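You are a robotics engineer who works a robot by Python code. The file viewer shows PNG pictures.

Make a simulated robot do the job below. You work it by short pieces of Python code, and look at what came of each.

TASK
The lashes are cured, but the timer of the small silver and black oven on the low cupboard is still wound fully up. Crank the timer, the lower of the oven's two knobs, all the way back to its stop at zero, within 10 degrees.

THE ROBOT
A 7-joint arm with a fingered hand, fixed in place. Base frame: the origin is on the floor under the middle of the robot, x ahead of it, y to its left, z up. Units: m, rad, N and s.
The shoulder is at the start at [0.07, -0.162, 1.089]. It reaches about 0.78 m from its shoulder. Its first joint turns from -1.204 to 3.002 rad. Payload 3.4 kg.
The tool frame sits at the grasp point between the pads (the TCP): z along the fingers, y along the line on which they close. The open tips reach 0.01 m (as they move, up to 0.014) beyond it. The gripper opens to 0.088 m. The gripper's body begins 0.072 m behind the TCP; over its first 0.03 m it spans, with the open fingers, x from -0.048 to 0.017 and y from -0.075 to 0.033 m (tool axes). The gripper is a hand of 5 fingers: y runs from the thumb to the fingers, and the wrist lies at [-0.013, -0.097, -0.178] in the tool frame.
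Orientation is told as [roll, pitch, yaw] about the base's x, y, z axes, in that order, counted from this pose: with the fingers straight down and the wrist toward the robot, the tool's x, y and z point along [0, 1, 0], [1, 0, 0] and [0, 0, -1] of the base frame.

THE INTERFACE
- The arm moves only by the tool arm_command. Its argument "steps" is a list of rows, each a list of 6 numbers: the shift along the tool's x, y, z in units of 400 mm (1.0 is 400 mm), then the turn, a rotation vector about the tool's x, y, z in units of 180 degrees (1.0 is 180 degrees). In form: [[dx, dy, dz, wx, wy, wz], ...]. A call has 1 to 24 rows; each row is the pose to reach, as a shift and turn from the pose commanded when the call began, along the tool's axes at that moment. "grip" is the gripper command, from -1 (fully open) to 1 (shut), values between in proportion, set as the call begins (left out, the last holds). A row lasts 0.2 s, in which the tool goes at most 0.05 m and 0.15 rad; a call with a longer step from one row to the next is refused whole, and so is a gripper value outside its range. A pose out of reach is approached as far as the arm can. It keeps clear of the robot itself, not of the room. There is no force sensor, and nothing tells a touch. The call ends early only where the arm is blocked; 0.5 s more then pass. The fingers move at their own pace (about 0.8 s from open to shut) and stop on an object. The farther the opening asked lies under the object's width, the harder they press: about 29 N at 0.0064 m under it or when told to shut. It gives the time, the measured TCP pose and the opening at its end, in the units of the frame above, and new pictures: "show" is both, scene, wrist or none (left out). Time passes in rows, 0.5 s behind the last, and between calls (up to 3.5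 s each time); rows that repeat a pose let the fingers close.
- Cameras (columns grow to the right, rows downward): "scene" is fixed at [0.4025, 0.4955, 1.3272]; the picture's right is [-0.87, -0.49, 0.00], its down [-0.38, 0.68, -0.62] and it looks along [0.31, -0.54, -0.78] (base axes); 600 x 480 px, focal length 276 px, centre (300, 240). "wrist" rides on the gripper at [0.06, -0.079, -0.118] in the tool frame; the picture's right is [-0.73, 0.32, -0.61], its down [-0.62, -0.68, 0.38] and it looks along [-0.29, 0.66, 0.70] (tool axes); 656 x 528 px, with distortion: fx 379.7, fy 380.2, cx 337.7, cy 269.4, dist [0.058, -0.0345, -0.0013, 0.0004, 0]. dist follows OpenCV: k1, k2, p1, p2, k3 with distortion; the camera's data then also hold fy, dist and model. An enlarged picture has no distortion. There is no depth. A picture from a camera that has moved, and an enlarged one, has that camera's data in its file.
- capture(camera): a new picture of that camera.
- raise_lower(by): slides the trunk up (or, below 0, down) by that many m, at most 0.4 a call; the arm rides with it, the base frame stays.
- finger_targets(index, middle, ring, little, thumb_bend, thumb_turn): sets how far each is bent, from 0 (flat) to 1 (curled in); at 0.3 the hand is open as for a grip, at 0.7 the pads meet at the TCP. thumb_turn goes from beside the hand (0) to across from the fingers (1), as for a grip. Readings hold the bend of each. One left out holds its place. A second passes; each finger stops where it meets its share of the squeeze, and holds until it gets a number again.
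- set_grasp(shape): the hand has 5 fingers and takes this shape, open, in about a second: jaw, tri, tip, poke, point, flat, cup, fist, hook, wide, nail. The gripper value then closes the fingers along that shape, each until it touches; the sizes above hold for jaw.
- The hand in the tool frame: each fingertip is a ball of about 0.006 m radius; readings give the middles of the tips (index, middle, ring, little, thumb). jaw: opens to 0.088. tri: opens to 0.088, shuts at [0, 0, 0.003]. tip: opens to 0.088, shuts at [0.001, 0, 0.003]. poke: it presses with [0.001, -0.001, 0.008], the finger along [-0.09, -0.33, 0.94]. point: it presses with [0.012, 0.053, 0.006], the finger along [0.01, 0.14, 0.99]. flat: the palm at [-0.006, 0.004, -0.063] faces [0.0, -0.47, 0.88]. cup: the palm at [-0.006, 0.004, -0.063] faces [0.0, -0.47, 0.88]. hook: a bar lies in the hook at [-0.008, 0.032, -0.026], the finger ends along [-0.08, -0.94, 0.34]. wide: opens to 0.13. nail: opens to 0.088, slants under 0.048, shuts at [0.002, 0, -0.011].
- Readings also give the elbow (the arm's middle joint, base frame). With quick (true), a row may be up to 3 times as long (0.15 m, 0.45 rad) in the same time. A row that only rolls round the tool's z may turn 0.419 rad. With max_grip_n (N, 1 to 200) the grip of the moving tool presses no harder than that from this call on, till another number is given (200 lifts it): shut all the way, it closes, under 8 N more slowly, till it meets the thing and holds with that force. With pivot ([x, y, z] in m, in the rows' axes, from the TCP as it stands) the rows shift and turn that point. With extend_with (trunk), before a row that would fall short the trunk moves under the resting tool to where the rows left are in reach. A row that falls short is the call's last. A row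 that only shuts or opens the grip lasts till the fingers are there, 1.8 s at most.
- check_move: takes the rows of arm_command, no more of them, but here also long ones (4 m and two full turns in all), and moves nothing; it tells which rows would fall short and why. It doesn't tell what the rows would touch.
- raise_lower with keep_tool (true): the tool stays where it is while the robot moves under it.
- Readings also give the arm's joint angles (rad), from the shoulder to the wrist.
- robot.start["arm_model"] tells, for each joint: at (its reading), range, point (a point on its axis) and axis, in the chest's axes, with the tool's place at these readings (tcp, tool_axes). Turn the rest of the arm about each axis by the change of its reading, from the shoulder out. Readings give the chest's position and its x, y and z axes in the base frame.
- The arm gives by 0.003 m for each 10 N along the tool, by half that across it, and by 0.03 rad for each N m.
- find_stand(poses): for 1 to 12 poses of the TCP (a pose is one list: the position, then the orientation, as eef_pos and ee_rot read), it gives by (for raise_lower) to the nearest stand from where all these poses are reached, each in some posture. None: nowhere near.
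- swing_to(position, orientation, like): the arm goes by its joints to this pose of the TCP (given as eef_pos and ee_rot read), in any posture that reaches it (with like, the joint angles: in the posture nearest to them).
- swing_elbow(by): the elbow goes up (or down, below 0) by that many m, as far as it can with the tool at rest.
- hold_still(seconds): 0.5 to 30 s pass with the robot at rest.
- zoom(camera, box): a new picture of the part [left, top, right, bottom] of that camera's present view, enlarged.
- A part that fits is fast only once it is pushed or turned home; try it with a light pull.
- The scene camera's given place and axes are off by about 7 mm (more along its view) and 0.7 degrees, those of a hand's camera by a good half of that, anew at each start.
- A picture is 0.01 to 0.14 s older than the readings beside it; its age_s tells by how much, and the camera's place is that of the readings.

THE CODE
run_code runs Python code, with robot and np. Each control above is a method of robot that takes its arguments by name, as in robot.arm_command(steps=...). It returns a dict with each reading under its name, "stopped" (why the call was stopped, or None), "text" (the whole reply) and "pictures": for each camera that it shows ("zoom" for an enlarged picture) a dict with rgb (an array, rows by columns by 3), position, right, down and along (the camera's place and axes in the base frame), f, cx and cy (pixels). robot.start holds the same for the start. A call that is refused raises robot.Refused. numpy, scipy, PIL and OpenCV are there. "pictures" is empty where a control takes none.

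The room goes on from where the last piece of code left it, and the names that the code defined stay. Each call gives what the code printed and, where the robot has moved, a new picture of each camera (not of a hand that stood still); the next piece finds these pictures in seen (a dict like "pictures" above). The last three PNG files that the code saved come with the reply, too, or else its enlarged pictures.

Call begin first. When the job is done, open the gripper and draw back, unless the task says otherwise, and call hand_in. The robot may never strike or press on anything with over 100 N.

Request:
begin()

```text
The code runs in /workdir/runs/start0.
clock: 0.0
eef_pos: [0.3747, 0.1268, 1.0117]
ee_rot: [0.001, 0.0, -0.002]
grip_width: 0.0876
shape: jaw
bend: [0.3, 0.3, 0.3, 0.3, 0.3, 0.97]
fingertips: [[0.0046, 0.0496, 0.0015], [-0.0096, 0.0498, 0.0027], [-0.0225, 0.0494, -0.0001], [-0.0359, 0.0481, -0.0157], [0.0004, -0.0497, 0.0015]]
joint angles: [2.339, -0.031, -1.833, 1.995, -1.567, 1.279, -1.131]
elbow: [0.2955, -0.1237, 1.3008]
trunk travel left (down, up): [-0.575, 0.365]
chest position: [0.0012, -0.0012, 1.0876]
chest axes: [[1.0, 0.0, -0.0006], [0.0, 1.0, 0.0005], [0.0006, -0.0005, 1.0]]
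at 0 s; pictures: scene, wrist
```

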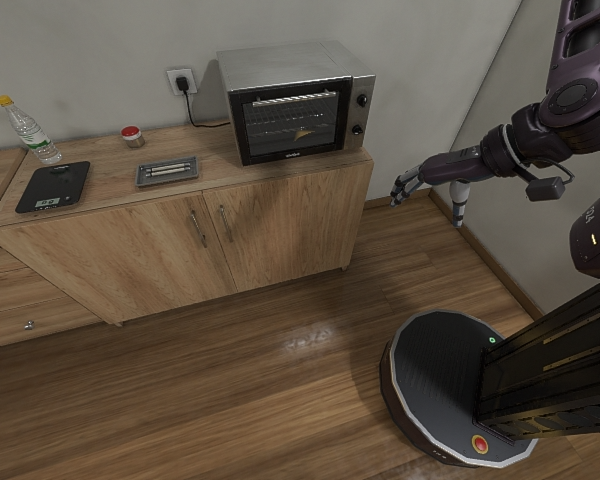

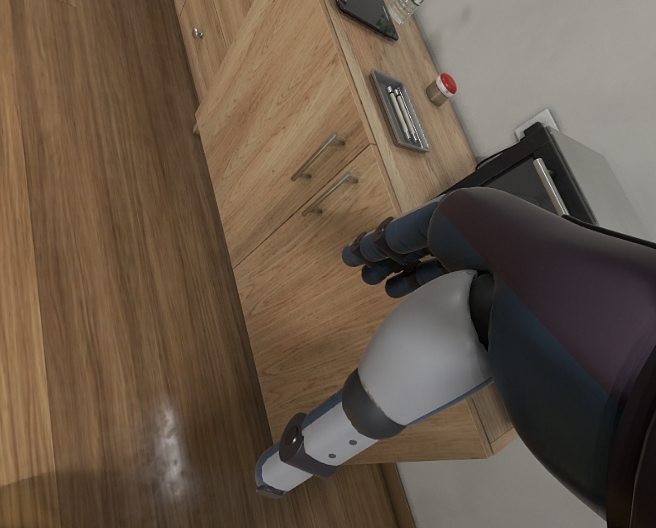

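```python
s=robot.start
for k,v in s.items():
    if k!='pictures': print(k,v)
for k,p in s['pictures'].items():
    print(k,{a:b for a,b in p.items() if a!='rgb'})
r=robot.zoom(camera='scene',box=[320,70,400,150])
print(r['text'])
r=robot.zoom(camera='scene',box=[200,30,400,190])
```

```text
stopped None
text clock: 0.0
eef_pos: [0.3747, 0.1268, 1.0117]
ee_rot: [0.001, 0.0, -0.002]
grip_width: 0.0876
shape: jaw
bend: [0.3, 0.3, 0.3, 0.3, 0.3, 0.97]
fingertips: [[0.0046, 0.0496, 0.0015], [-0.0096, 0.0498, 0.0027], [-0.0225, 0.0494, -0.0001], [-0.0359, 0.0481, -0.0157], [0.0004, -0.0497, 0.0015]]
joint angles: [2.339, -0.031, -1.833, 1.995, -1.567, 1.279, -1.131]
elbow: [0.2955, -0.1237, 1.3008]
trunk travel left (down, up): [-0.575, 0.365]
chest position: [0.0012, -0.0012, 1.0876]
chest axes: [[1.0, 0.0, -0.0006], [0.0, 1.0, 0.0005], [0.0006, -0.0005, 1.0]]
clock 0.0
eef_pos [0.3747, 0.1268, 1.0117]
ee_rot [0.001, 0.0, -0.002]
grip_width 0.0876
shape jaw
bend [0.3, 0.3, 0.3, 0.3, 0.3, 0.97]
fingertips [[0.0046, 0.0496, 0.0015], [-0.0096, 0.0498, 0.0027], [-0.0225, 0.0494, -0.0001], [-0.0359, 0.0481, -0.0157], [0.0004, -0.0497, 0.0015]]
joint angles [2.339, -0.031, -1.833, 1.995, -1.567, 1.279, -1.131]
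elbow [0.2955, -0.1237, 1.3008]
trunk travel left (down, up) [-0.575, 0.365]
chest position [0.0012, -0.0012, 1.0876]
chest axes [[1.0, 0.0, -0.0006], [0.0, 1.0, 0.0005], [0.0006, -0.0005, 1.0]]
arm_model {'at': [2.33892, -0.03159, -1.83294, 1.99456, -1.56661, 1.2788, -1.13115], 'range': [[-1.15192, 2.96706], [-0.40143, 2.56563], [-2.56563, 2.56563], [0.03491, 2.51327], [-2.86234, 2.86234], [-1.41372, 1.41372], [-3.00197, 3.00197]], 'point': [[0.0694, -0.0946, 0.0001], [0.0694, -0.1611, 0.0001], [0.136, -0.1582, 0.0645], [0.2959, -0.1237, 0.2089], [0.3038, -0.0392, 0.1848], [0.2769, 0.1147, 0.1004], [0.31, 0.1146, 0.0565]], 'axis': [[0.0, -1.0, 0.0005], [0.6952, -0.0003, -0.7188], [0.7184, 0.0319, 0.6949], [-0.6774, 0.2593, 0.6884], [-0.1513, 0.8667, -0.4753], [-0.7228, -0.425, -0.5449], [0.6022, -0.0006, -0.7983]], 'slides': [False, False, False, False, False, False, False], 'tcp': [0.3739, 0.1272, -0.0774], 'tool_axes': [[0.0009, 1.0, 0.0], [1.0, -0.0009, 0.0005], [0.0005, 0.0, -1.0]]}
scene {'position': array([0.4025, 0.4955, 1.3272]), 'right': array([-0.8715, -0.4904,  0.    ]), 'down': array([-0.3836,  0.6817, -0.623 ]), 'along': array([ 0.3055, -0.543 , -0.7822]), 'f': 275.8, 'cx': 300.0, 'cy': 240.0, 'age_s': 0.046}
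wrist {'position': array([0.2965, 0.1862, 1.1288]), 'right': array([ 0.3235, -0.7263,  0.6065]), 'down': array([-0.6814, -0.6235, -0.3832]), 'along': array([ 0.6565, -0.2893, -0.6967]), 'f': 379.7, 'cx': 337.7, 'cy': 269.4, 'fy': 380.2, 'dist': array([ 0.058 , -0.0345, -0.0013,  0.0004,  0.    ]), 'model': 'radial', 'age_s': 0.041}
6.00 times; it has an f, cx and cy of its own
at 0 s; pictures: 002_zoom.png, 003_zoom.png
```

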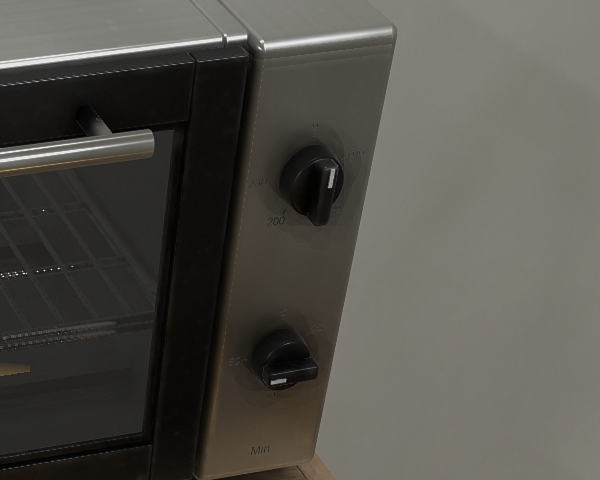

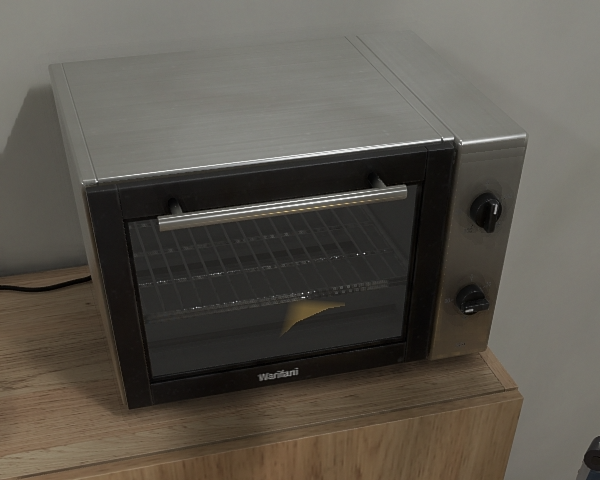

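```python
from PIL import Image
import cv2
from scipy.spatial.transform import Rotation as Rot
np.set_printoptions(precision=4,suppress=True)
def ray(p,u,v):
    if 'dist' in p and p['dist'] is not None:
        K=np.array([[p['f'],0,p['cx']],[0,p.get('fy',p['f']),p['cy']],[0,0,1]])
        x,y=cv2.undistortPoints(np.array([[[u,v]]],float),K,np.array(p['dist']))[0,0]
    else:
        x=(u-p['cx'])/p['f'];y=(v-p['cy'])/p.get('fy',p['f'])
    d=np.array(p['along'])+x*np.array(p['right'])+y*np.array(p['down'])
    return np.array(p['position']),d/np.linalg.norm(d)
def tri(rays):
    A=np.zeros((3,3));b=np.zeros(3)
    for o,d in rays:
        M=np.eye(3)-np.outer(d,d);A+=M;b+=M@o
    x=np.linalg.solve(A,b)
    return x,[np.linalg.norm(np.cross(x-o,d)) for o,d in rays]
def onz(p,u,v,z):
    o,d=ray(p,u,v);return o+d*(z-o[2])/d[2]
def proj(p,X):
    v=np.array(X)-p['position'];c=np.array([v@p['right'],v@p['down'],v@p['along']])
    if 'dist' in p and p['dist'] is not None:
        K=np.array([[p['f'],0,p['cx']],[0,p.get('fy',p['f']),p['cy']],[0,0,1]])
        return cv2.projectPoints(c[None],np.zeros(3),np.zeros(3),K,np.array(p['dist']))[0][0,0]
    return np.array([p['cx']+p['f']*c[0]/c[2],p['cy']+p.get('fy',p['f'])*c[1]/c[2]])
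S=s['pictures']['scene'];W=s['pictures']['wrist']
print('redlid',tri([ray(S,130,131),ray(W,448,83)]))
print('cupb corner',tri([ray(S,373,161),ray(W,492,455)]))
print('door gap top',tri([ray(S,202,191),ray(W,371,144)]))
print('door gap bottom',tri([ray(S,238,292),ray(W,233,267)]))
print('oven top-left-front',tri([ray(S,227,92),ray(W,537,123)]))
r=robot.zoom(camera='scene',box=[340,113,375,148]);print(r['text'])
```

```text
redlid (array([ 1.4063, -0.0178,  0.7829]), [np.float64(0.0035116200839012904), np.float64(0.003511620083901254)])
cupb corner (array([ 0.5869, -0.3712,  0.7242]), [np.float64(0.00015646570916211957), np.float64(0.00015646570916200332)])
door gap top (array([1.0018, 0.0678, 0.7317]), [np.float64(0.006053496784268761), np.float64(0.006053496784269016)])
door gap bottom (array([0.9876, 0.0808, 0.0937]), [np.float64(0.0034925216693056506), np.float64(0.0034925216693057082)])
oven top-left-front (array([ 0.9514, -0.077 ,  0.9896]), [np.float64(0.007301926785238641), np.float64(0.007301926785239212)])
13.72 times; it has an f, cx and cy of its own
at 0 s; pictures: 004_zoom.png
```

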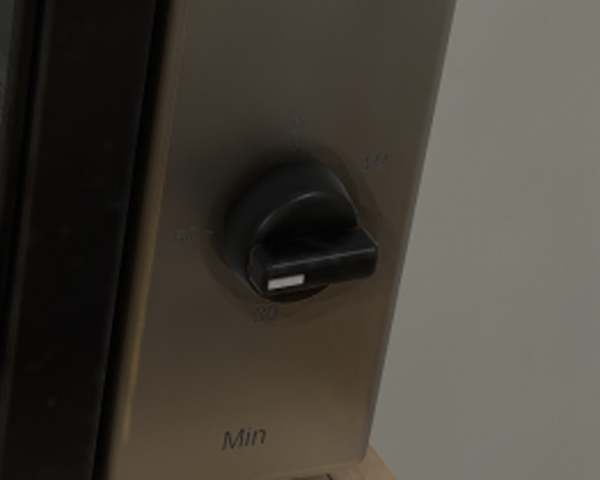

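```python
z=r['pictures']['zoom']
def zc(u,v): # second zoom (box 200..400,30..190) -> scene px
    return 200+u/3,30+v/3
for n,(u,v) in dict(bl=(129,408),br=(486,349),bm=(427,360)).items():
    print(n,onz(S,*zc(u,v),0.732))
for n,(u,v) in dict(tl=(83,183),tr=(527,135),bl=(50,64),br=(411,30)).items():
    print(n,onz(S,*zc(u,v),0.98))
for (u,v) in [(0,228),(202,191),(373,161)]: print(onz(S,u,v,0.728))
im=z['rgb'].astype(float)
im=np.clip((im-20)*2.5,0,255).astype(np.uint8)
Image.fromarray(im).resize((1200,960),Image.LANCZOS).save('a.png')
```

```text
bl [ 0.9721 -0.1089  0.732 ]
br [ 0.6527 -0.4274  0.732 ]
bm [ 0.7078 -0.3689  0.732 ]
tl [ 0.9801 -0.1143  0.98  ]
tr [ 0.6534 -0.4248  0.98  ]
bl [ 1.2131 -0.3443  0.98  ]
br [ 0.893  -0.6636  0.98  ]
[1.4104 0.4644 0.728 ]
[1.0122 0.0584 0.728 ]
[ 0.5858 -0.366   0.728 ]
at 0 s; pictures: a.png
```

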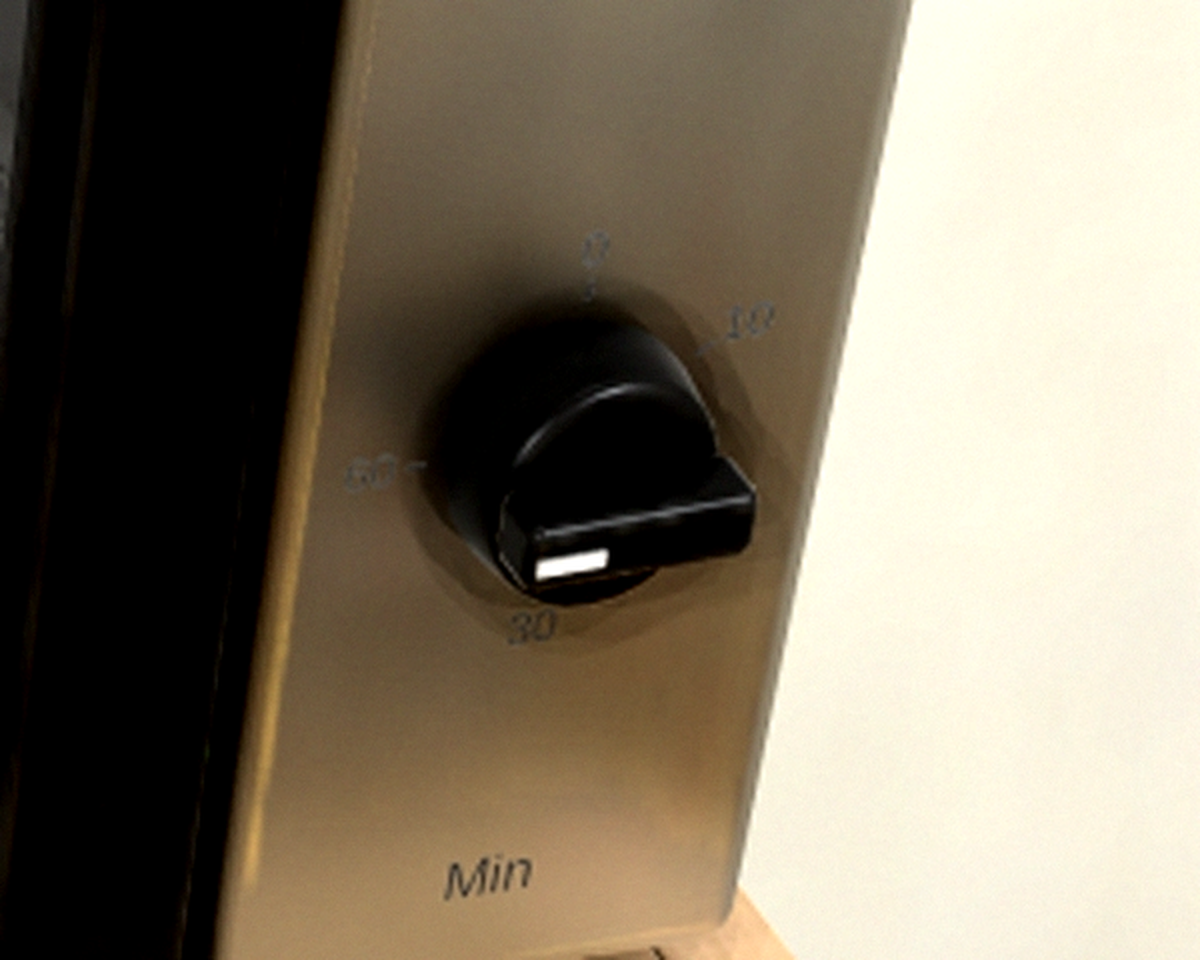

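```python
R0=np.array([[0,1,0],[1,0,0],[0,0,-1.]]).T
def e2R(e): return Rot.from_euler('xyz',e).as_matrix()@R0
def R2e(R): return Rot.from_matrix(R@R0.T).as_euler('xyz')
up=np.array([0,0,1.])
a=np.array([0.7071,-0.7071,0]);a/=np.linalg.norm(a);L=np.cross(up,a)
def Rphi(deg):
    f=np.radians(deg);y=-(np.cos(f)*up+np.sin(f)*L);return np.array([np.cross(y,a),y,a]).T
def onplane(p,u,v,P0,n):
    o,d=ray(p,u,v);return o+d*((P0-o)@n)/(d@n)
P0=np.array([0.653,-0.426,0.8])
for n,(u,v) in dict(t0=(590/2,292/2),t60=(415/2,465/2),t10=(705/2,352/2)).items():
    print(n,onplane(z,u,v,P0,a))
for d in (0.02,0.03,0.035):
  print(d,[onplane(z,u/2,v/2,P0-a*d,a) for u,v in [(535,560),(750,515),(642,538)]])
K=np.array([0.66,-0.38,0.81])
am=s['arm_model']
def fk(q):
    T=np.eye(4);pts=[]
    for i in range(7):
        ax=np.array(am['axis'][i]);ax=ax/np.linalg.norm(ax);p=np.array(am['point'][i])
        pts.append(T[:3,:3]@p+T[:3,3])
        R=Rot.from_rotvec(ax*(q[i]-am['at'][i])).as_matrix()
        M=np.eye(4);M[:3,:3]=R;M[:3,3]=p-R@p
        T=T@M
    return T[:3,:3]@np.array(am['tcp'])+T[:3,3],T[:3,:3]@np.array(am['tool_axes']).T,pts
for phi in range(-180,181,30):
    print(phi,robot.find_stand(poses=[list(K)+list(R2e(Rphi(phi)))])['text'])
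```

```text
t0 [ 0.6782 -0.4008  0.8278]
t60 [ 0.6929 -0.3861  0.8075]
t10 [ 0.6657 -0.4133  0.8171]
0.02 [array([ 0.6725, -0.3782,  0.8041]), array([ 0.6518, -0.399 ,  0.8057]), array([ 0.6622, -0.3885,  0.8049])]
0.03 [array([ 0.6692, -0.3674,  0.8106]), array([ 0.6487, -0.3879,  0.8122]), array([ 0.659 , -0.3776,  0.8113])]
0.035 [array([ 0.6675, -0.362 ,  0.8139]), array([ 0.6471, -0.3824,  0.8154]), array([ 0.6574, -0.3721,  0.8146])]
solution.py:74: UserWarning: Gimbal lock detected. Setting third angle to zero since it is not possible to uniquely determine all angles.
-180 by: -0.4
-150 by: -0.3
-120 by: -0.2
-90 by: -0.1
-60 by: -0.1
-30 by: -0.1
0 by: -0.2
30 by: -0.2
60 by: -0.2
90 by: -0.3
120 by: -0.3
150 by: -0.3
180 by: -0.4
at 0 s; pictures: scene, wrist
```

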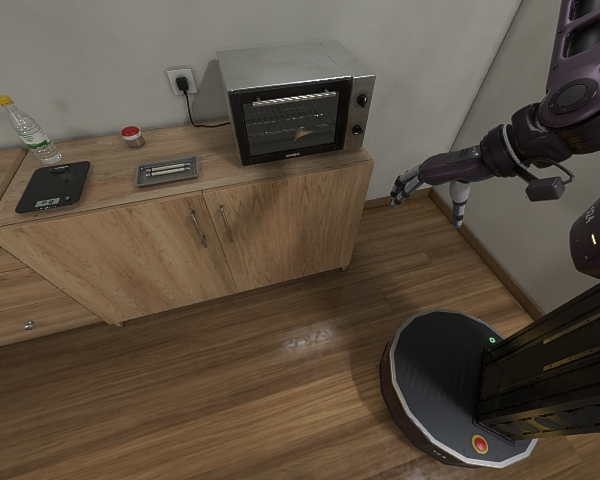

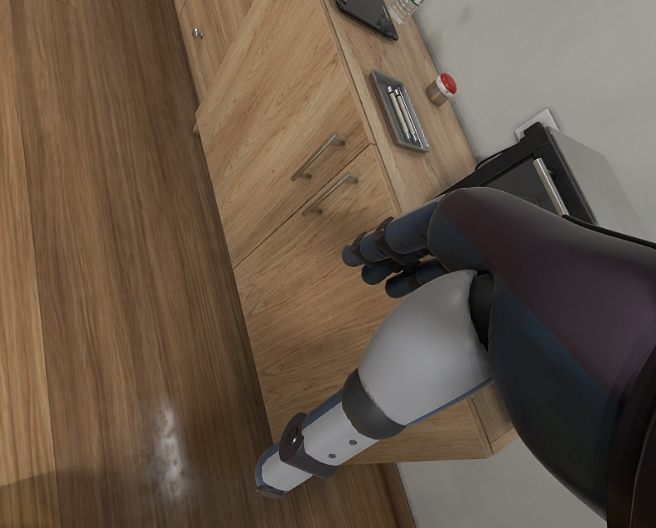

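```python
import warnings;warnings.filterwarnings('ignore')
from scipy.optimize import least_squares
rng=np.array(am['range']);lo,hi=rng[:,0],rng[:,1]
def ik(P,R,chest,q0,w=0.01):
    def f(q):
        p,Rq,_=fk(q)
        return np.r_[(p+chest-P)*10,Rot.from_matrix(Rq@R.T).as_rotvec()*2,w*(q-q0)]
    r=least_squares(f,np.clip(q0,lo+.031,hi-.031),bounds=(lo+.03,hi-.03))
    return r.x,np.linalg.norm(r.fun[:6])
q0=np.array(am['at'])
for dz in (-0.15,-0.25,-0.35):
    ch=np.array([0.0012,-0.0012,1.0876+dz]);print('dz',dz)
    qq,e=ik(K,Rphi(0),ch,q0)
    for seq in ([0,30,60,90,120],[-30,-60,-90,-120]):
        q=qq
        for phi in seq:
            q,e=ik(K,Rphi(phi),ch,q)
            print(phi,np.round(q,2),round(e,3),np.round(fk(q)[2][3]+ch,2))
```

```text
dz -0.15
0 [ 1.82  0.58 -2.54  1.51 -2.83  1.12 -2.97] 2.059 [ 0.33 -0.32  0.98]
30 [ 1.74  0.55 -2.54  1.52 -2.83  1.28 -2.97] 3.011 [ 0.34 -0.31  0.96]
60 [ 1.66  0.53 -2.54  1.51 -2.83  1.38 -2.97] 3.968 [ 0.35 -0.3   0.94]
90 [ 1.58  0.52 -2.54  1.42 -2.83  1.38 -2.97] 4.935 [ 0.35 -0.3   0.92]
120 [ 1.47  0.5  -2.54  1.26 -2.83  1.38 -2.97] 5.903 [ 0.35 -0.3   0.89]
-30 [ 1.91  0.65 -2.54  1.51 -2.83  0.94 -2.97] 1.132 [ 0.32 -0.34  1.  ]
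-60 [ 2.02  0.76 -2.54  1.53 -2.83  0.74 -2.97] 0.392 [ 0.29 -0.36  1.02]
-90 [ 1.91  0.98 -2.2   1.55 -2.83  0.63 -2.97] 0.699 [ 0.26 -0.41  0.99]
-120 [ 1.26  1.14 -1.27  1.51 -2.83  0.43 -2.97] 1.097 [ 0.22 -0.43  0.9 ]
dz -0.25
0 [ 2.01  0.62 -2.54  1.59 -2.83  1.11 -2.97] 2.328 [ 0.32 -0.33  0.93]
30 [ 1.93  0.57 -2.54  1.62 -2.83  1.29 -2.97] 3.281 [ 0.33 -0.32  0.91]
60 [ 1.85  0.55 -2.54  1.6  -2.83  1.38 -2.97] 4.237 [ 0.34 -0.31  0.89]
90 [ 1.77  0.53 -2.54  1.52 -2.83  1.38 -2.97] 5.204 [ 0.34 -0.31  0.87]
120 [ 1.66  0.52 -2.54  1.35 -2.83  1.38 -2.97] 6.172 [ 0.35 -0.3   0.84]
-30 [ 2.1   0.68 -2.54  1.58 -2.83  0.94 -2.97] 1.386 [ 0.3  -0.34  0.94]
-60 [ 2.2   0.79 -2.54  1.59 -2.83  0.74 -2.97] 0.494 [ 0.27 -0.37  0.95]
-90 [ 2.16  1.   -2.31  1.62 -2.83  0.63 -2.97] 0.411 [ 0.24 -0.41  0.92]
-120 [ 1.53  1.16 -1.4   1.6  -2.83  0.56 -2.97] 0.82 [ 0.22 -0.43  0.84]
dz -0.35
0 [ 2.19  0.63 -2.54  1.58 -2.83  1.02 -2.97] 2.598 [ 0.3  -0.33  0.87]
30 [ 2.11  0.58 -2.54  1.62 -2.83  1.2  -2.97] 3.56 [ 0.31 -0.32  0.86]
60 [ 2.27  0.42 -2.54  1.93 -2.36  1.38 -2.97] 4.505 [ 0.31 -0.27  0.91]
90 [ 2.56 -0.36 -2.54  2.48 -1.66  1.38 -2.97] 5.149 [ 0.25 -0.04  0.96]
120 [ 2.49 -0.37 -2.54  2.48 -1.59  1.38 -2.97] 5.877 [ 0.26 -0.03  0.95]
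-30 [ 2.26  0.7  -2.54  1.56 -2.83  0.84 -2.97] 1.641 [ 0.28 -0.35  0.88]
-60 [ 2.35  0.8  -2.54  1.57 -2.83  0.67 -2.97] 0.699 [ 0.25 -0.37  0.88]
-90 [ 2.36  0.97 -2.39  1.6  -2.83  0.58 -2.97] 0.111 [ 0.22 -0.41  0.86]
-120 [ 1.8   1.13 -1.54  1.6  -2.83  0.63 -2.97] 0.531 [ 0.22 -0.43  0.77]
at 0 s; pictures: none, as the robot has not moved
```

```python
rs=np.random.RandomState(0)
for dz in (-0.2,-0.3):
    ch=np.array([0.0012,-0.0012,1.0876+dz]);print('dz',dz)
    sols=[]
    for i in range(25):
        q,e=ik(K,Rphi(0),ch,lo+(hi-lo)*rs.rand(7),w=0.003)
        if e<0.01: sols.append(q)
    for qq in sols:
        ok=[]
        for seq in ([15,30,45,60,75,90,105,120],[-15,-30,-45,-60,-75,-90,-105,-120]):
            q=qq;last=0;ql=q
            for phi in seq:
                q,e=ik(K,Rphi(phi),ch,q)
                if e>0.01:break
                last=phi;ql=q
            ok.append((last,np.round(ql,1)))
        print(np.round(qq,2),np.round(fk(qq)[2][3]+ch,2),ok)
```

```text
dz -0.2
[ 1.68  0.79 -1.68  1.36 -2.41  1.38  1.45] [ 0.31 -0.36  0.91] [(30, array([ 1.9,  0.5, -2.3,  1.2, -2.1,  1.4,  1.3])), (-60, array([ 1.4,  1.1, -1.4,  1.6, -2.8,  0.8,  2.4]))]
[ 1.04 -0.07  0.41  1.36  2.41  1.38  0.21] [ 0.35 -0.15  0.75] [(120, array([ 0.9,  0.1, -0.1,  0.9,  1.4,  1.3, -0.6])), (-60, array([ 1.7, -0.4,  1.8,  1.6,  2.8,  1. , -0.5]))]
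[ 1.68  0.79 -1.68  1.36  0.74 -1.38 -1.69] [ 0.31 -0.36  0.91] [(30, array([ 1.9,  0.5, -2.3,  1.2,  1.1, -1.4, -1.9])), (-120, array([ 0.7,  0.9, -0.7,  1.6, -0.8, -0.6,  0.6]))]
[ 1.68  0.79 -1.68  1.36  0.74 -1.38 -1.69] [ 0.31 -0.36  0.91] [(30, array([ 1.9,  0.5, -2.3,  1.2,  1.1, -1.4, -1.9])), (-120, array([ 0.7,  0.9, -0.7,  1.6, -0.8, -0.6,  0.6]))]
[ 1.06 -0.11  0.47  1.36 -0.78 -1.35 -2.97] [ 0.35 -0.14  0.76] [(0, array([ 1.1, -0.1,  0.5,  1.4, -0.8, -1.3, -3. ])), (-120, array([ 1. , -0.3,  1.2,  1.6,  0.8, -0.9, -2.7]))]
[ 1.04 -0.07  0.41  1.36 -0.74 -1.38 -2.93] [ 0.35 -0.15  0.75] [(0, array([ 1. , -0.1,  0.4,  1.4, -0.7, -1.4, -2.9])), (-120, array([ 1. , -0.3,  1.1,  1.6,  0.8, -0.9, -2.7]))]
[ 1.04 -0.07  0.41  1.36 -0.74 -1.38 -2.93] [ 0.35 -0.15  0.75] [(0, array([ 1. , -0.1,  0.4,  1.4, -0.7, -1.4, -2.9])), (-120, array([ 1. , -0.3,  1.1,  1.6,  0.8, -0.9, -2.7]))]
[ 2.04 -0.28  2.35  1.36 -2.36 -0.2  -2.97] [ 0.35 -0.1   1.01] [(15, array([ 1.9, -0.4,  2.1,  1.3, -2.5, -0.4, -2.9])), (0, array([ 2. , -0.3,  2.3,  1.4, -2.4, -0.2, -3. ]))]
[ 1.98 -0.32  2.23  1.36  1.09  0.26 -0.05] [ 0.35 -0.09  0.99] [(120, array([ 1.3, -0.3,  1.7,  0.9, -0.5,  1. ,  0.2])), (-60, array([ 1.9, -0.3,  2.1,  1.6,  2.8,  0.9, -0.8]))]
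[ 1.68  0.79 -1.68  1.36  0.74 -1.38 -1.69] [ 0.31 -0.36  0.91] [(30, array([ 1.9,  0.5, -2.3,  1.2,  1.1, -1.4, -1.9])), (-120, array([ 0.7,  0.9, -0.7,  1.6, -0.8, -0.6,  0.6]))]
[ 1.68  0.79 -1.68  1.36  0.74 -1.38 -1.69] [ 0.31 -0.36  0.91] [(30, array([ 1.9,  0.5, -2.3,  1.2,  1.1, -1.4, -1.9])), (-120, array([ 0.7,  0.9, -0.7,  1.6, -0.8, -0.6,  0.6]))]
[ 2.04 -0.28  2.35  1.36 -2.36 -0.2  -2.97] [ 0.35 -0.1   1.01] [(15, array([ 1.9, -0.4,  2.1,  1.3, -2.5, -0.4, -2.9])), (0, array([ 2. , -0.3,  2.3,  1.4, -2.4, -0.2, -3. ]))]
[ 1.32 -0.37  1.05  1.36  1.99  1.   -0.09] [ 0.36 -0.07  0.83] [(120, array([ 0.9, -0.1,  0.4,  0.9,  0.9,  1.1, -0.5])), (-60, array([ 1.7, -0.4,  1.8,  1.6,  2.8,  1. , -0.5]))]
[ 1.68  0.79 -1.68  1.36  0.74 -1.38 -1.69] [ 0.31 -0.36  0.91] [(30, array([ 1.9,  0.5, -2.3,  1.2,  1.1, -1.4, -1.9])), (-120, array([ 0.7,  0.9, -0.7,  1.6, -0.8, -0.6,  0.6]))]
[ 1.68  0.79 -1.68  1.36  0.74 -1.38 -1.69] [ 0.31 -0.36  0.91] [(30, array([ 1.9,  0.5, -2.3,  1.2,  1.1, -1.4, -1.9])), (-120, array([ 0.7,  0.9, -0.7,  1.6, -0.8, -0.6,  0.6]))]
[-1.05  2.54  0.66  1.36  1.12 -1.04 -1.41] [ 0.31 -0.32  1.  ] [(0, array([-1. ,  2.5,  0.7,  1.4,  1.1, -1. , -1.4])), (-120, array([-1.1,  2.4,  0.3,  1.6, -0.5, -1.3,  1.6]))]
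[ 1.32 -0.37  1.05  1.36  1.99  1.   -0.09] [ 0.36 -0.07  0.83] [(120, array([ 0.9, -0.1,  0.4,  0.9,  0.9,  1.1, -0.5])), (-60, array([ 1.7, -0.4,  1.8,  1.6,  2.8,  1. , -0.5]))]
[-1.1   2.49  0.78  1.36  1.06 -1.1  -1.45] [ 0.31 -0.33  0.99] [(0, array([-1.1,  2.5,  0.8,  1.4,  1.1, -1.1, -1.5])), (-120, array([-1.1,  2.4,  0.3,  1.6, -0.5, -1.3,  1.6]))]
dz -0.3
[ 2.29 -0.16  2.54  1.26  0.02  0.37  0.68] [ 0.32 -0.13  0.97] [(120, array([ 1.7, -0.4,  2. ,  1.1, -0.9,  0.9,  0.2])), (-90, array([ 2.3, -0. ,  2.5,  1.7,  2.8,  1. , -0.9]))]
[ 1.35 -0.17  0.62  1.26  2.16  1.38  0.04] [ 0.38 -0.13  0.74] [(120, array([ 1. ,  0. ,  0.1,  1.1,  1.4,  1.2, -0.9])), (-90, array([ 2.3, -0. ,  2.5,  1.7,  2.8,  1. , -0.9]))]
[-0.91  2.54  0.76  1.27  1.26 -1.15 -1.68] [ 0.29 -0.32  0.93] [(0, array([-0.9,  2.5,  0.8,  1.3,  1.3, -1.2, -1.7])), (-120, array([-1.1,  2.1,  0.9,  1.7, -0.5, -0.9,  1.1]))]
[ 1.35 -0.17  0.62  1.26  2.16  1.38  0.04] [ 0.38 -0.13  0.74] [(120, array([ 1. ,  0. ,  0.1,  1.1,  1.4,  1.2, -0.9])), (-90, array([ 2.3, -0. ,  2.5,  1.7,  2.8,  1. , -0.9]))]
[ 1.99  0.72 -1.89  1.26 -2.16  1.38  1.35] [ 0.3  -0.35  0.88] [(30, array([ 2.1,  0.4, -2.4,  1.1, -1.9,  1.4,  1.1])), (-120, array([ 0.8,  0.2,  0.3,  1.7, -2.8,  0.6,  1.7]))]
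[ 1.99  0.72 -1.89  1.26  0.98 -1.38 -1.8 ] [ 0.3  -0.35  0.88] [(30, array([ 2.1,  0.4, -2.4,  1.1,  1.3, -1.4, -2.1])), (-120, array([ 1.2,  1.1, -1.1,  1.7, -0.5, -0.7,  0.5]))]
[ 2.29 -0.16  2.54  1.26  0.02  0.37  0.68] [ 0.32 -0.13  0.97] [(120, array([ 1.7, -0.4,  2. ,  1.1, -0.9,  0.9,  0.2])), (-90, array([ 2.3, -0. ,  2.5,  1.7,  2.8,  1. , -0.9]))]
[-0.91  2.54  0.76  1.27  1.26 -1.15 -1.68] [ 0.29 -0.32  0.93] [(0, array([-0.9,  2.5,  0.8,  1.3,  1.3, -1.2, -1.7])), (-120, array([-1.1,  2.1,  0.9,  1.7, -0.5, -0.9,  1.1]))]
[ 1.99  0.72 -1.89  1.26 -2.16  1.38  1.35] [ 0.3  -0.35  0.88] [(30, array([ 2.1,  0.4, -2.4,  1.1, -1.9,  1.4,  1.1])), (-120, array([ 0.8,  0.2,  0.3,  1.7, -2.8,  0.6,  1.7]))]
[ 1.35 -0.17  0.62  1.26  2.16  1.38  0.04] [ 0.38 -0.13  0.74] [(120, array([ 1. ,  0. ,  0.1,  1.1,  1.4,  1.2, -0.9])), (-90, array([ 2.3, -0. ,  2.5,  1.7,  2.8,  1. , -0.9]))]
[ 1.99  0.72 -1.89  1.26  0.98 -1.38 -1.8 ] [ 0.3  -0.35  0.88] [(30, array([ 2.1,  0.4, -2.4,  1.1,  1.3, -1.4, -2.1])), (-120, array([ 1.2,  1.1, -1.1,  1.7, -0.5, -0.7,  0.5]))]
[ 1.99  0.72 -1.89  1.26  0.98 -1.38 -1.8 ] [ 0.3  -0.35  0.88] [(30, array([ 2.1,  0.4, -2.4,  1.1,  1.3, -1.4, -2.1])), (-120, array([ 1.2,  1.1, -1.1,  1.7, -0.5, -0.7,  0.5]))]
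[-0.91  2.54  0.76  1.27  1.26 -1.15 -1.68] [ 0.29 -0.32  0.93] [(0, array([-0.9,  2.5,  0.8,  1.3,  1.3, -1.2, -1.7])), (-120, array([-1.1,  2.1,  0.9,  1.7, -0.5, -0.9,  1.1]))]
[ 1.58 -0.36  1.12  1.26  1.8   1.08 -0.1 ] [ 0.37 -0.08  0.8 ] [(120, array([ 1.1, -0.2,  0.6,  1.1,  0.9,  0.9, -0.7])), (-90, array([ 2.3, -0. ,  2.5,  1.7,  2.8,  1. , -0.9]))]
[-0.92  2.54  0.77  1.26 -1.88  1.15  1.46] [ 0.29 -0.32  0.93] [(0, array([-0.9,  2.5,  0.8,  1.3, -1.9,  1.2,  1.5])), (-75, array([-1.1,  2.1,  1.1,  1.6, -2.7,  0.7,  2.8]))]
at 0 s; pictures: none, as the robot has not moved
```

```python
def ikm(P,R,chest,q0):
    def f(q):
        p,Rq,_=fk(q)
        m=np.minimum(q-lo,hi-q)
        return np.r_[(p+chest-P)*100,Rot.from_matrix(Rq@R.T).as_rotvec()*20,0.1*np.maximum(0.6-m,0)**2,0.002*(q-q0)]
    r=least_squares(f,np.clip(q0,lo+.011,hi-.011),bounds=(lo+.01,hi-.01))
    return r.x,np.linalg.norm(r.fun[:6])/10
qa=np.array([1.58,-0.3,1.12,1.26,1.8,1.08,-0.1])
for dz in (-0.25,-0.33,-0.42):
  for so in (0,0.08):
    ch=np.array([0.0012,-0.0012,1.0876+dz]);print('dz',dz,'so',so)
    qq,e=ikm(K-so*a,Rphi(0),ch,qa)
    for seq in ([0,30,60,90,120],[-30,-60,-90]):
        q=qq
        for phi in seq:
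            q,e=ikm(K-so*a,Rphi(phi),ch,q)
            print(phi,np.round(q,2),round(e,3),np.round(fk(q)[2][3]+ch,2),round(np.minimum(q-lo,hi-q).min(),2))
```

```text
dz -0.25 so 0
0 [ 1.3  -0.27  0.79  1.33  2.09  1.23 -0.01] 0.0 [ 0.37 -0.1   0.78] 0.13
30 [ 1.28 -0.25  0.71  1.15  1.73  1.21 -0.11] 0.0 [ 0.37 -0.1   0.77] 0.15
60 [ 1.22 -0.22  0.63  1.    1.4   1.19 -0.22] 0.0 [ 0.37 -0.11  0.76] 0.18
90 [ 1.12 -0.17  0.5   0.94  1.18  1.16 -0.4 ] 0.0 [ 0.36 -0.12  0.73] 0.23
120 [ 0.96 -0.07  0.29  1.01  1.11  1.07 -0.68] 0.0 [ 0.34 -0.15  0.68] 0.34
-30 [ 1.29 -0.27  0.88  1.5   2.48  1.25  0.1 ] 0.0 [ 0.37 -0.1   0.77] 0.13
-60 [ 2.13 -0.21  2.28  1.62  2.62  0.79 -0.87] 0.0 [ 0.34 -0.12  0.98] 0.19
-90 [ 2.21  0.02  2.56  1.66  2.85  1.07 -0.96] 0.062 [ 0.33 -0.18  1.  ] 0.01
dz -0.25 so 0.08
0 [ 1.1  -0.39  0.57  1.68  2.12  1.4  -0.05] 0.063 [ 0.34 -0.06  0.73] 0.01
30 [ 1.08 -0.39  0.49  1.53  1.79  1.38 -0.23] 0.0 [ 0.34 -0.06  0.72] 0.01
60 [ 1.01 -0.36  0.4   1.41  1.51  1.33 -0.41] 0.0 [ 0.33 -0.07  0.7 ] 0.05
90 [ 0.89 -0.27  0.27  1.37  1.33  1.26 -0.64] 0.0 [ 0.32 -0.09  0.67] 0.13
120 [ 0.74 -0.14  0.12  1.42  1.25  1.14 -0.94] 0.0 [ 0.3  -0.12  0.63] 0.26
-30 [ 1.09 -0.39  0.65  1.84  2.49  1.4   0.16] 0.085 [ 0.34 -0.06  0.72] 0.01
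-60 [ 1.06 -0.39  0.76  1.96  2.85  1.4   0.4 ] 0.036 [ 0.34 -0.06  0.71] 0.01
-90 [ 0.93 -0.39  0.59  1.97  2.85  1.13  1.01] 0.501 [ 0.32 -0.06  0.68] 0.01
dz -0.33 so 0
0 [ 1.57 -0.29  0.97  1.21  1.86  1.21 -0.05] 0.0 [ 0.37 -0.1   0.77] 0.11
30 [ 1.53 -0.27  0.88  1.03  1.53  1.2  -0.15] 0.0 [ 0.37 -0.1   0.76] 0.13
60 [ 1.43 -0.24  0.75  0.93  1.28  1.2  -0.3 ] 0.0 [ 0.38 -0.11  0.74] 0.16
90 [ 1.27 -0.17  0.51  0.94  1.19  1.16 -0.56] 0.0 [ 0.37 -0.12  0.69] 0.23
120 [ 1.08 -0.05  0.25  1.07  1.23  1.05 -0.9 ] 0.0 [ 0.36 -0.15  0.64] 0.35
-30 [ 1.58 -0.3   1.06  1.39  2.23  1.22  0.03] 0.0 [ 0.37 -0.09  0.78] 0.1
-60 [ 2.3  -0.2   2.28  1.55  2.33  0.68 -0.66] 0.0 [ 0.31 -0.12  0.95] 0.2
-90 [ 2.26 -0.15  2.33  1.64  2.8   0.98 -0.66] 0.0 [ 0.32 -0.14  0.94] 0.07
dz -0.33 so 0.08
0 [ 1.34 -0.39  0.65  1.55  1.99  1.4  -0.09] 0.176 [ 0.36 -0.06  0.71] 0.01
30 [ 1.3  -0.39  0.56  1.44  1.7   1.4  -0.31] 0.064 [ 0.36 -0.06  0.7 ] 0.01
60 [ 1.21 -0.38  0.47  1.36  1.44  1.34 -0.53] 0.0 [ 0.35 -0.06  0.68] 0.02
90 [ 1.06 -0.28  0.28  1.37  1.34  1.27 -0.81] 0.0 [ 0.34 -0.08  0.63] 0.12
120 [ 0.89 -0.13  0.1   1.47  1.35  1.13 -1.16] 0.0 [ 0.33 -0.12  0.59] 0.27
-30 [ 1.33 -0.39  0.71  1.71  2.34  1.4   0.14] 0.213 [ 0.36 -0.06  0.71] 0.01
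-60 [ 1.26 -0.39  0.76  1.88  2.72  1.4   0.4 ] 0.139 [ 0.36 -0.06  0.69] 0.01
-90 [ 1.23 -0.39  0.74  1.94  2.85  1.34  0.82] 0.312 [ 0.35 -0.06  0.68] 0.01
dz -0.42 so 0
0 [ 2.29 -0.19  2.21  0.92  0.48  0.79  0.33] 0.0 [ 0.31 -0.13  0.86] 0.22
30 [ 2.17 -0.18  2.18  0.72  0.09  0.99  0.28] 0.0 [ 0.33 -0.13  0.83] 0.22
60 [ 2.07 -0.2   2.17  0.66 -0.26  1.09  0.13] 0.0 [ 0.35 -0.12  0.8 ] 0.2
90 [ 2.02 -0.25  2.22  0.79 -0.68  1.04  0.03] 0.0 [ 0.35 -0.11  0.79] 0.15
120 [ 2.02 -0.29  2.28  1.01 -1.2   0.99  0.03] 0.0 [ 0.35 -0.1   0.78] 0.11
-30 [ 2.38 -0.18  2.23  1.16  1.09  0.6   0.14] 0.0 [ 0.3  -0.13  0.88] 0.22
-60 [ 2.42 -0.18  2.24  1.37  1.91  0.61 -0.26] 0.0 [ 0.29 -0.13  0.89] 0.23
-90 [ 2.39 -0.17  2.26  1.52  2.56  0.82 -0.43] 0.0 [ 0.29 -0.13  0.88] 0.23
dz -0.42 so 0.08
0 [ 1.71 -0.39  0.86  1.29  1.75  1.4  -0.08] 0.153 [ 0.36 -0.06  0.73] 0.01
30 [ 1.62 -0.39  0.72  1.21  1.52  1.4  -0.31] 0.078 [ 0.36 -0.06  0.7 ] 0.01
60 [ 1.5  -0.39  0.6   1.19  1.31  1.35 -0.58] 0.0 [ 0.36 -0.06  0.67] 0.01
90 [ 1.29 -0.29  0.33  1.27  1.3   1.27 -0.93] 0.0 [ 0.37 -0.08  0.61] 0.11
120 [ 1.11 -0.13  0.1   1.42  1.41  1.12 -1.34] 0.0 [ 0.36 -0.13  0.56] 0.27
-30 [ 1.72 -0.39  0.92  1.45  2.08  1.4   0.11] 0.191 [ 0.36 -0.07  0.73] 0.01
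-60 [ 1.6  -0.39  0.87  1.68  2.49  1.4   0.37] 0.173 [ 0.36 -0.06  0.69] 0.01
-90 [ 1.49 -0.39  0.87  1.86  2.85  1.4   0.68] 0.033 [ 0.37 -0.06  0.66] 0.01
at 0 s; pictures: none, as the robot has not moved
```

```python
qa=np.array([2.29,-0.19,2.21,0.92,0.48,0.79,0.33])
for dz in (-0.40,):
  for so in (0,0.04,0.1,0.18):
    ch=np.array([0.0012,-0.0012,1.0876+dz]);print('dz',dz,'so',so)
    qq,e=ikm(K-so*a,Rphi(0),ch,qa)
    for seq in ([0,45,90,120],[-45,-90]):
        q=qq
        for phi in seq:
            q,e=ikm(K-so*a,Rphi(phi),ch,q)
            print(phi,np.round(q,2),round(e,3),np.round(fk(q)[2][3]+ch,2),round(np.minimum(q-lo,hi-q).min(),2))
```

```text
dz -0.4 so 0
0 [ 2.28 -0.21  2.23  1.01  0.49  0.71  0.33] 0.0 [ 0.31 -0.12  0.88] 0.19
45 [ 2.11 -0.22  2.21  0.76 -0.12  0.99  0.26] 0.0 [ 0.34 -0.12  0.83] 0.19
90 [ 2.01 -0.26  2.24  0.84 -0.72  1.03  0.09] 0.0 [ 0.35 -0.1   0.8 ] 0.14
120 [ 2.   -0.3   2.29  1.04 -1.21  1.    0.09] 0.0 [ 0.35 -0.09  0.8 ] 0.11
-45 [ 2.39 -0.19  2.25  1.33  1.6   0.55 -0.17] 0.0 [ 0.29 -0.13  0.9 ] 0.21
-90 [ 2.36 -0.17  2.27  1.56  2.62  0.85 -0.49] 0.0 [ 0.3  -0.13  0.89] 0.23
dz -0.4 so 0.04
0 [ 2.41 -0.31  2.33  1.24  0.42  0.62  0.35] 0.0 [ 0.29 -0.09  0.9 ] 0.09
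45 [ 2.25 -0.34  2.33  1.05 -0.24  0.9   0.35] 0.0 [ 0.32 -0.08  0.86] 0.06
90 [ 2.14 -0.38  2.36  1.11 -0.85  1.    0.23] 0.0 [ 0.33 -0.07  0.83] 0.02
120 [ 2.11 -0.39  2.4   1.26 -1.31  1.04  0.2 ] 0.0 [ 0.33 -0.06  0.82] 0.01
-45 [ 2.51 -0.27  2.33  1.52  1.67  0.5  -0.3 ] 0.0 [ 0.27 -0.1   0.92] 0.13
-90 [ 2.46 -0.25  2.33  1.74  2.66  0.89 -0.57] 0.0 [ 0.28 -0.11  0.91] 0.15
dz -0.4 so 0.1
0 [ 2.61 -0.39  2.55  1.5   0.17  0.53  0.54] 0.0 [ 0.24 -0.06  0.93] 0.01
45 [ 2.42 -0.39  2.56  1.23 -0.43  0.95  0.48] 0.136 [ 0.28 -0.06  0.89] 0.01
90 [ 2.24 -0.39  2.56  1.16 -0.95  1.18  0.27] 0.279 [ 0.31 -0.06  0.85] 0.01
120 [ 2.18 -0.39  2.56  1.31 -1.38  1.23  0.22] 0.349 [ 0.32 -0.06  0.83] 0.01
-45 [ 2.67 -0.39  2.44  1.76  1.76  0.45 -0.42] 0.0 [ 0.22 -0.06  0.94] 0.01
-90 [ 2.61 -0.36  2.42  1.98  2.72  0.92 -0.66] 0.0 [ 0.24 -0.07  0.93] 0.04
dz -0.4 so 0.18
0 [ 2.74 -0.39  2.56  1.51  0.34  0.76  0.34] 0.563 [ 0.21 -0.06  0.95] 0.01
45 [ 2.42 -0.39  2.56  1.01 -0.28  1.33  0.36] 0.714 [ 0.28 -0.06  0.89] 0.01
90 [ 2.23 -0.39  2.56  0.98 -0.8   1.4   0.11] 0.902 [ 0.32 -0.06  0.85] 0.01
120 [ 2.14 -0.39  2.56  1.16 -1.25  1.4   0.09] 1.034 [ 0.33 -0.06  0.82] 0.01
-45 [ 2.9  -0.39  2.56  1.96  1.69  0.52 -0.47] 0.349 [ 0.16 -0.06  0.96] 0.01
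-90 [ 2.83 -0.39  2.56  2.23  2.67  1.   -0.76] 0.217 [ 0.18 -0.06  0.96] 0.01
at 0 s; pictures: none, as the robot has not moved
```

```python
def show(r):
    print(r['stopped'],r['eef_pos'],r['ee_rot'],r['grip_width'],r['joint angles'],r['elbow'],r['chest position'])
ch=np.array([0.0012,-0.0012,1.0876-0.4])
qs,e=ikm(K-0.1*a,Rphi(-45),ch,qa);print(qs,e)
r=robot.raise_lower(by=0.12);show(r)
Pt=K-0.1*a+np.array([0,0,0.52])
try:
    r=robot.swing_to(position=list(Pt),orientation=list(R2e(Rphi(-45))),like=list(qs));print(r['text'])
except robot.Refused as ex: print('refused',ex)
```

```text
[ 2.671  -0.3899  2.4428  1.7615  1.7623  0.4534 -0.4191] 1.7956900717059988e-05
None [0.3754, 0.1245, 1.1311] [0.0, 0.002, -0.002] 0.0876 [2.339, -0.031, -1.834, 1.995, -1.567, 1.278, -1.131] [0.2989, -0.1241, 1.4169] [0.0002, -0.0008, 1.2095]
clock: 7.7
eef_pos: [0.5891, -0.3089, 1.3298]
ee_rot: [-1.574, 0.784, 0.781]
grip_width: 0.0877
shape: jaw
bend: [0.3, 0.3, 0.3, 0.3, 0.3, 0.97]
fingertips: [[0.0046, 0.0496, 0.0015], [-0.0096, 0.0498, 0.0027], [-0.0225, 0.0494, -0.0001], [-0.0359, 0.0481, -0.0157], [0.0004, -0.0497, 0.0015]]
joint angles: [-0.435, 2.421, 0.628, 1.766, 1.201, -0.915, -0.867]
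elbow: [0.1932, -0.3526, 1.4194]
trunk travel left (down, up): [-0.695, 0.245]
chest position: [-0.0005, -0.0015, 1.2084]
chest axes: [[1.0, 0.0, -0.0005], [0.0, 1.0, 0.0018], [0.0005, -0.0018, 1.0]]
at 8 s; pictures: scene, wrist
```

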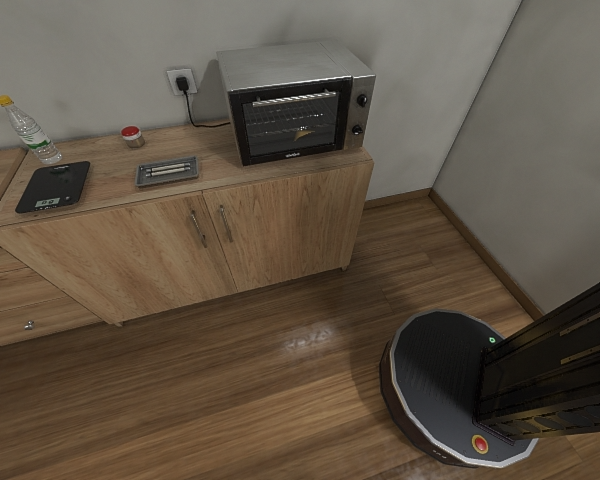

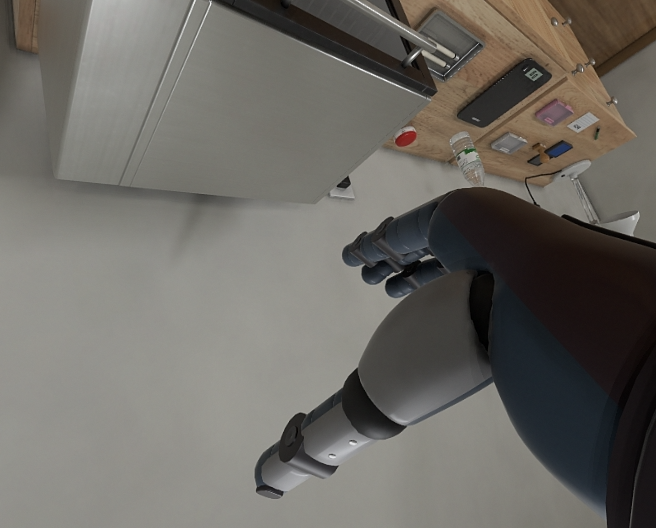

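```python
cur=dict(P=Pt.copy(),R=Rphi(-45))
def rows_for(poses):
    out=[]
    for P,R in poses:
        d=cur['R'].T@(P-cur['P'])/0.4
        w=Rot.from_matrix(cur['R'].T@R).as_rotvec()/np.pi
        out.append([float(x) for x in np.r_[d,w]])
    return out
off=np.array([0,0,0.52])
for dzz in (0,-0.1,-0.2):
  for seq in (range(-45,121,15),range(-45,-211,-15)):
    poses=[(K+off+up*dzz,Rphi(p)) for p in seq]
    print(dzz,list(seq));print(robot.check_move(steps=rows_for(poses))['text'])
```

```text
0 [-45, -30, -15, 0, 15, 30, 45, 60, 75, 90, 105, 120]
would fall short: row 5, 6, 7, 8, 9, 10, 11, 12 (row 5: joint 2, 6 at its end (1 is at the shoulder); short by 0.001 m and 0.227 rad; another posture of the arm reaches the last pose; with extend_with the robot looks for a place from which the rows are in reach)
fingertips at the last pose, as now bent (base frame): [[0.633, -0.41, 1.359], [0.628, -0.416, 1.347], [0.621, -0.419, 1.335], [0.607, -0.411, 1.323], [0.691, -0.35, 1.305]]
0 [-45, -60, -75, -90, -105, -120, -135, -150, -165, -180, -195, -210]
would fall short: row 10, 11, 12 (row 10: joint 1, 6 at its end (1 is at the shoulder); short by 0.002 m and 0.14 rad; another posture of the arm reaches the last pose; with extend_with the robot looks for a place from which the rows are in reach)
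fingertips at the last pose, as now bent (base frame): [[0.647, -0.396, 1.375], [0.639, -0.405, 1.369], [0.628, -0.412, 1.362], [0.61, -0.408, 1.354], [0.678, -0.363, 1.287]]
-0.1 [-45, -30, -15, 0, 15, 30, 45, 60, 75, 90, 105, 120]
would fall short: row 6, 7, 8, 9, 10, 11, 12 (row 6: joint 2, 6 at its end (1 is at the shoulder); short by 0.002 m and 0.209 rad; another posture of the arm reaches the last pose; with extend_with the robot looks for a place from which the rows are in reach)
fingertips at the last pose, as now bent (base frame): [[0.633, -0.41, 1.259], [0.628, -0.416, 1.247], [0.621, -0.419, 1.235], [0.607, -0.411, 1.223], [0.691, -0.35, 1.205]]
-0.1 [-45, -60, -75, -90, -105, -120, -135, -150, -165, -180, -195, -210]
would fall short: row 9, 10, 11, 12 (row 9: joint 1, 6 at its end (1 is at the shoulder); short by 0.001 m and 0.227 rad; another posture of the arm reaches the last pose; with extend_with the robot looks for a place from which the rows are in reach)
fingertips at the last pose, as now bent (base frame): [[0.647, -0.396, 1.275], [0.639, -0.405, 1.269], [0.628, -0.412, 1.262], [0.61, -0.408, 1.254], [0.678, -0.363, 1.187]]
-0.2 [-45, -30, -15, 0, 15, 30, 45, 60, 75, 90, 105, 120]
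would fall short: row 6, 7, 8, 9, 10, 11, 12 (row 6: joint 1, 2 at its end (1 is at the shoulder); short by 0.001 m and 0.244 rad; another posture of the arm reaches the last pose; with extend_with the robot looks for a place from which the rows are in reach)
fingertips at the last pose, as now bent (base frame): [[0.633, -0.41, 1.159], [0.628, -0.416, 1.147], [0.621, -0.419, 1.135], [0.607, -0.411, 1.123], [0.691, -0.35, 1.105]]
-0.2 [-45, -60, -75, -90, -105, -120, -135, -150, -165, -180, -195, -210]
would fall short: row 7, 8, 9, 10, 11, 12 (row 7: joint 1, 6 at its end (1 is at the shoulder); short by 0.002 m and 0.105 rad; another posture of the arm reaches the last pose; with extend_with the robot looks for a place from which the rows are in reach)
fingertips at the last pose, as now bent (base frame): [[0.647, -0.396, 1.175], [0.639, -0.405, 1.169], [0.628, -0.412, 1.162], [0.61, -0.408, 1.154], [0.678, -0.363, 1.087]]
at 8 s; pictures: scene, wrist
```

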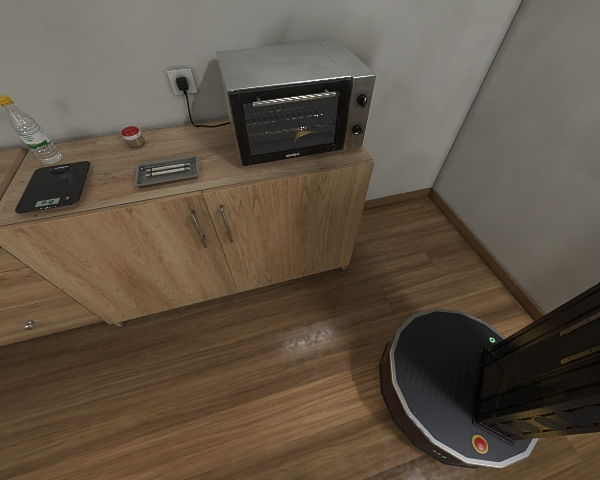

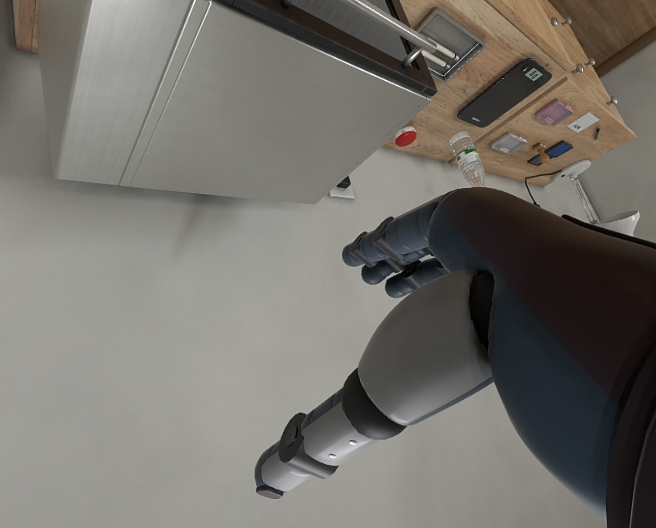

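```python
qs,e=ikm(K,Rphi(0),ch,qa);print(qs,e)
Pt=K+off
try:
    r=robot.swing_to(position=list(Pt),orientation=list(R2e(Rphi(0))),like=[float(x) for x in qs]);print(r['text'])
    cur=dict(P=Pt.copy(),R=Rphi(0))
except robot.Refused as ex: print('refused',ex)
```

```text
[ 2.2835 -0.2077  2.2315  1.0054  0.4892  0.7147  0.3266] 6.525228521915604e-06
refused it found no way there; nothing moved
at 8 s; pictures: scene, wrist
```

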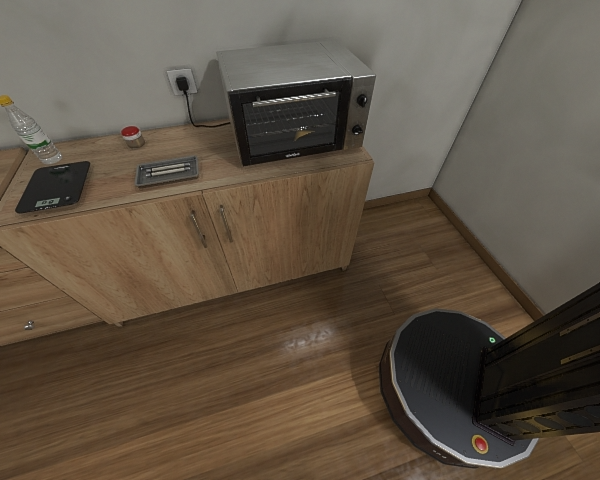

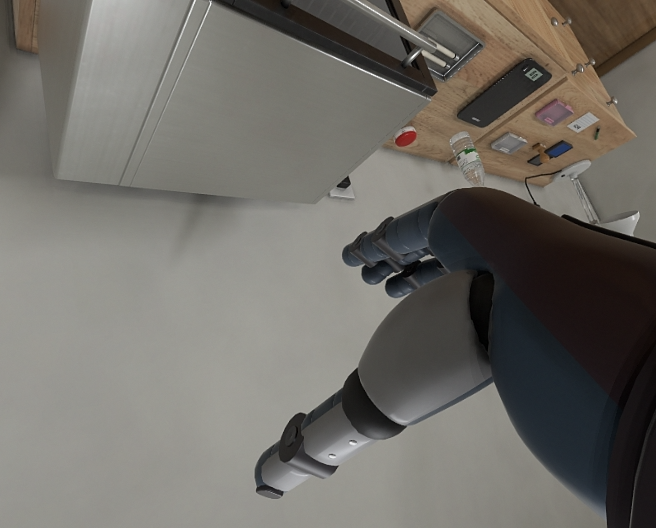

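```python
W2=seen['wrist']
print('tl',tri([ray(S,*zc(83,183)),ray(W2,436,92)]))
print('bl',tri([ray(S,*zc(50,64)),ray(W2,316,203)]))
print('br',tri([ray(S,*zc(411,30)),ray(W2,55,179)]))
print('lid',tri([ray(S,130,131),ray(W2,406,139),ray(W,448,83)]))
print('handle end',tri([ray(S,*zc(159,223)),ray(W2,437,50)]))
r=robot.raise_lower(by=-0.25);show(r)
cur['P']=cur['P']+up*-0.25
```

```text
tl (array([ 0.9507, -0.0866,  0.9916]), [np.float64(0.005230048454356449), np.float64(0.0052300484543562524)])
bl (array([ 1.1837, -0.315 ,  0.99  ]), [np.float64(0.002417225486763828), np.float64(0.0024172254867638856)])
br (array([ 0.8796, -0.6361,  0.9864]), [np.float64(0.002475653675959842), np.float64(0.002475653675960372)])
lid (array([ 1.4169, -0.0225,  0.777 ]), [np.float64(0.004159919763081768), np.float64(0.0033105133036454354), np.float64(0.004555980251688273)])
handle end (array([ 0.8783, -0.0926,  0.9754]), [np.float64(0.0003176521678124969), np.float64(0.00031765216781263366)])
None [0.5888, -0.3094, 1.0806] [-1.574, 0.784, 0.781] 0.0877 [-0.438, 2.414, 0.634, 1.773, 1.192, -0.92, -0.864] [0.1917, -0.3541, 1.1723] [0.0011, -0.0013, 0.9598]
at 11 s; pictures: scene, wrist
```

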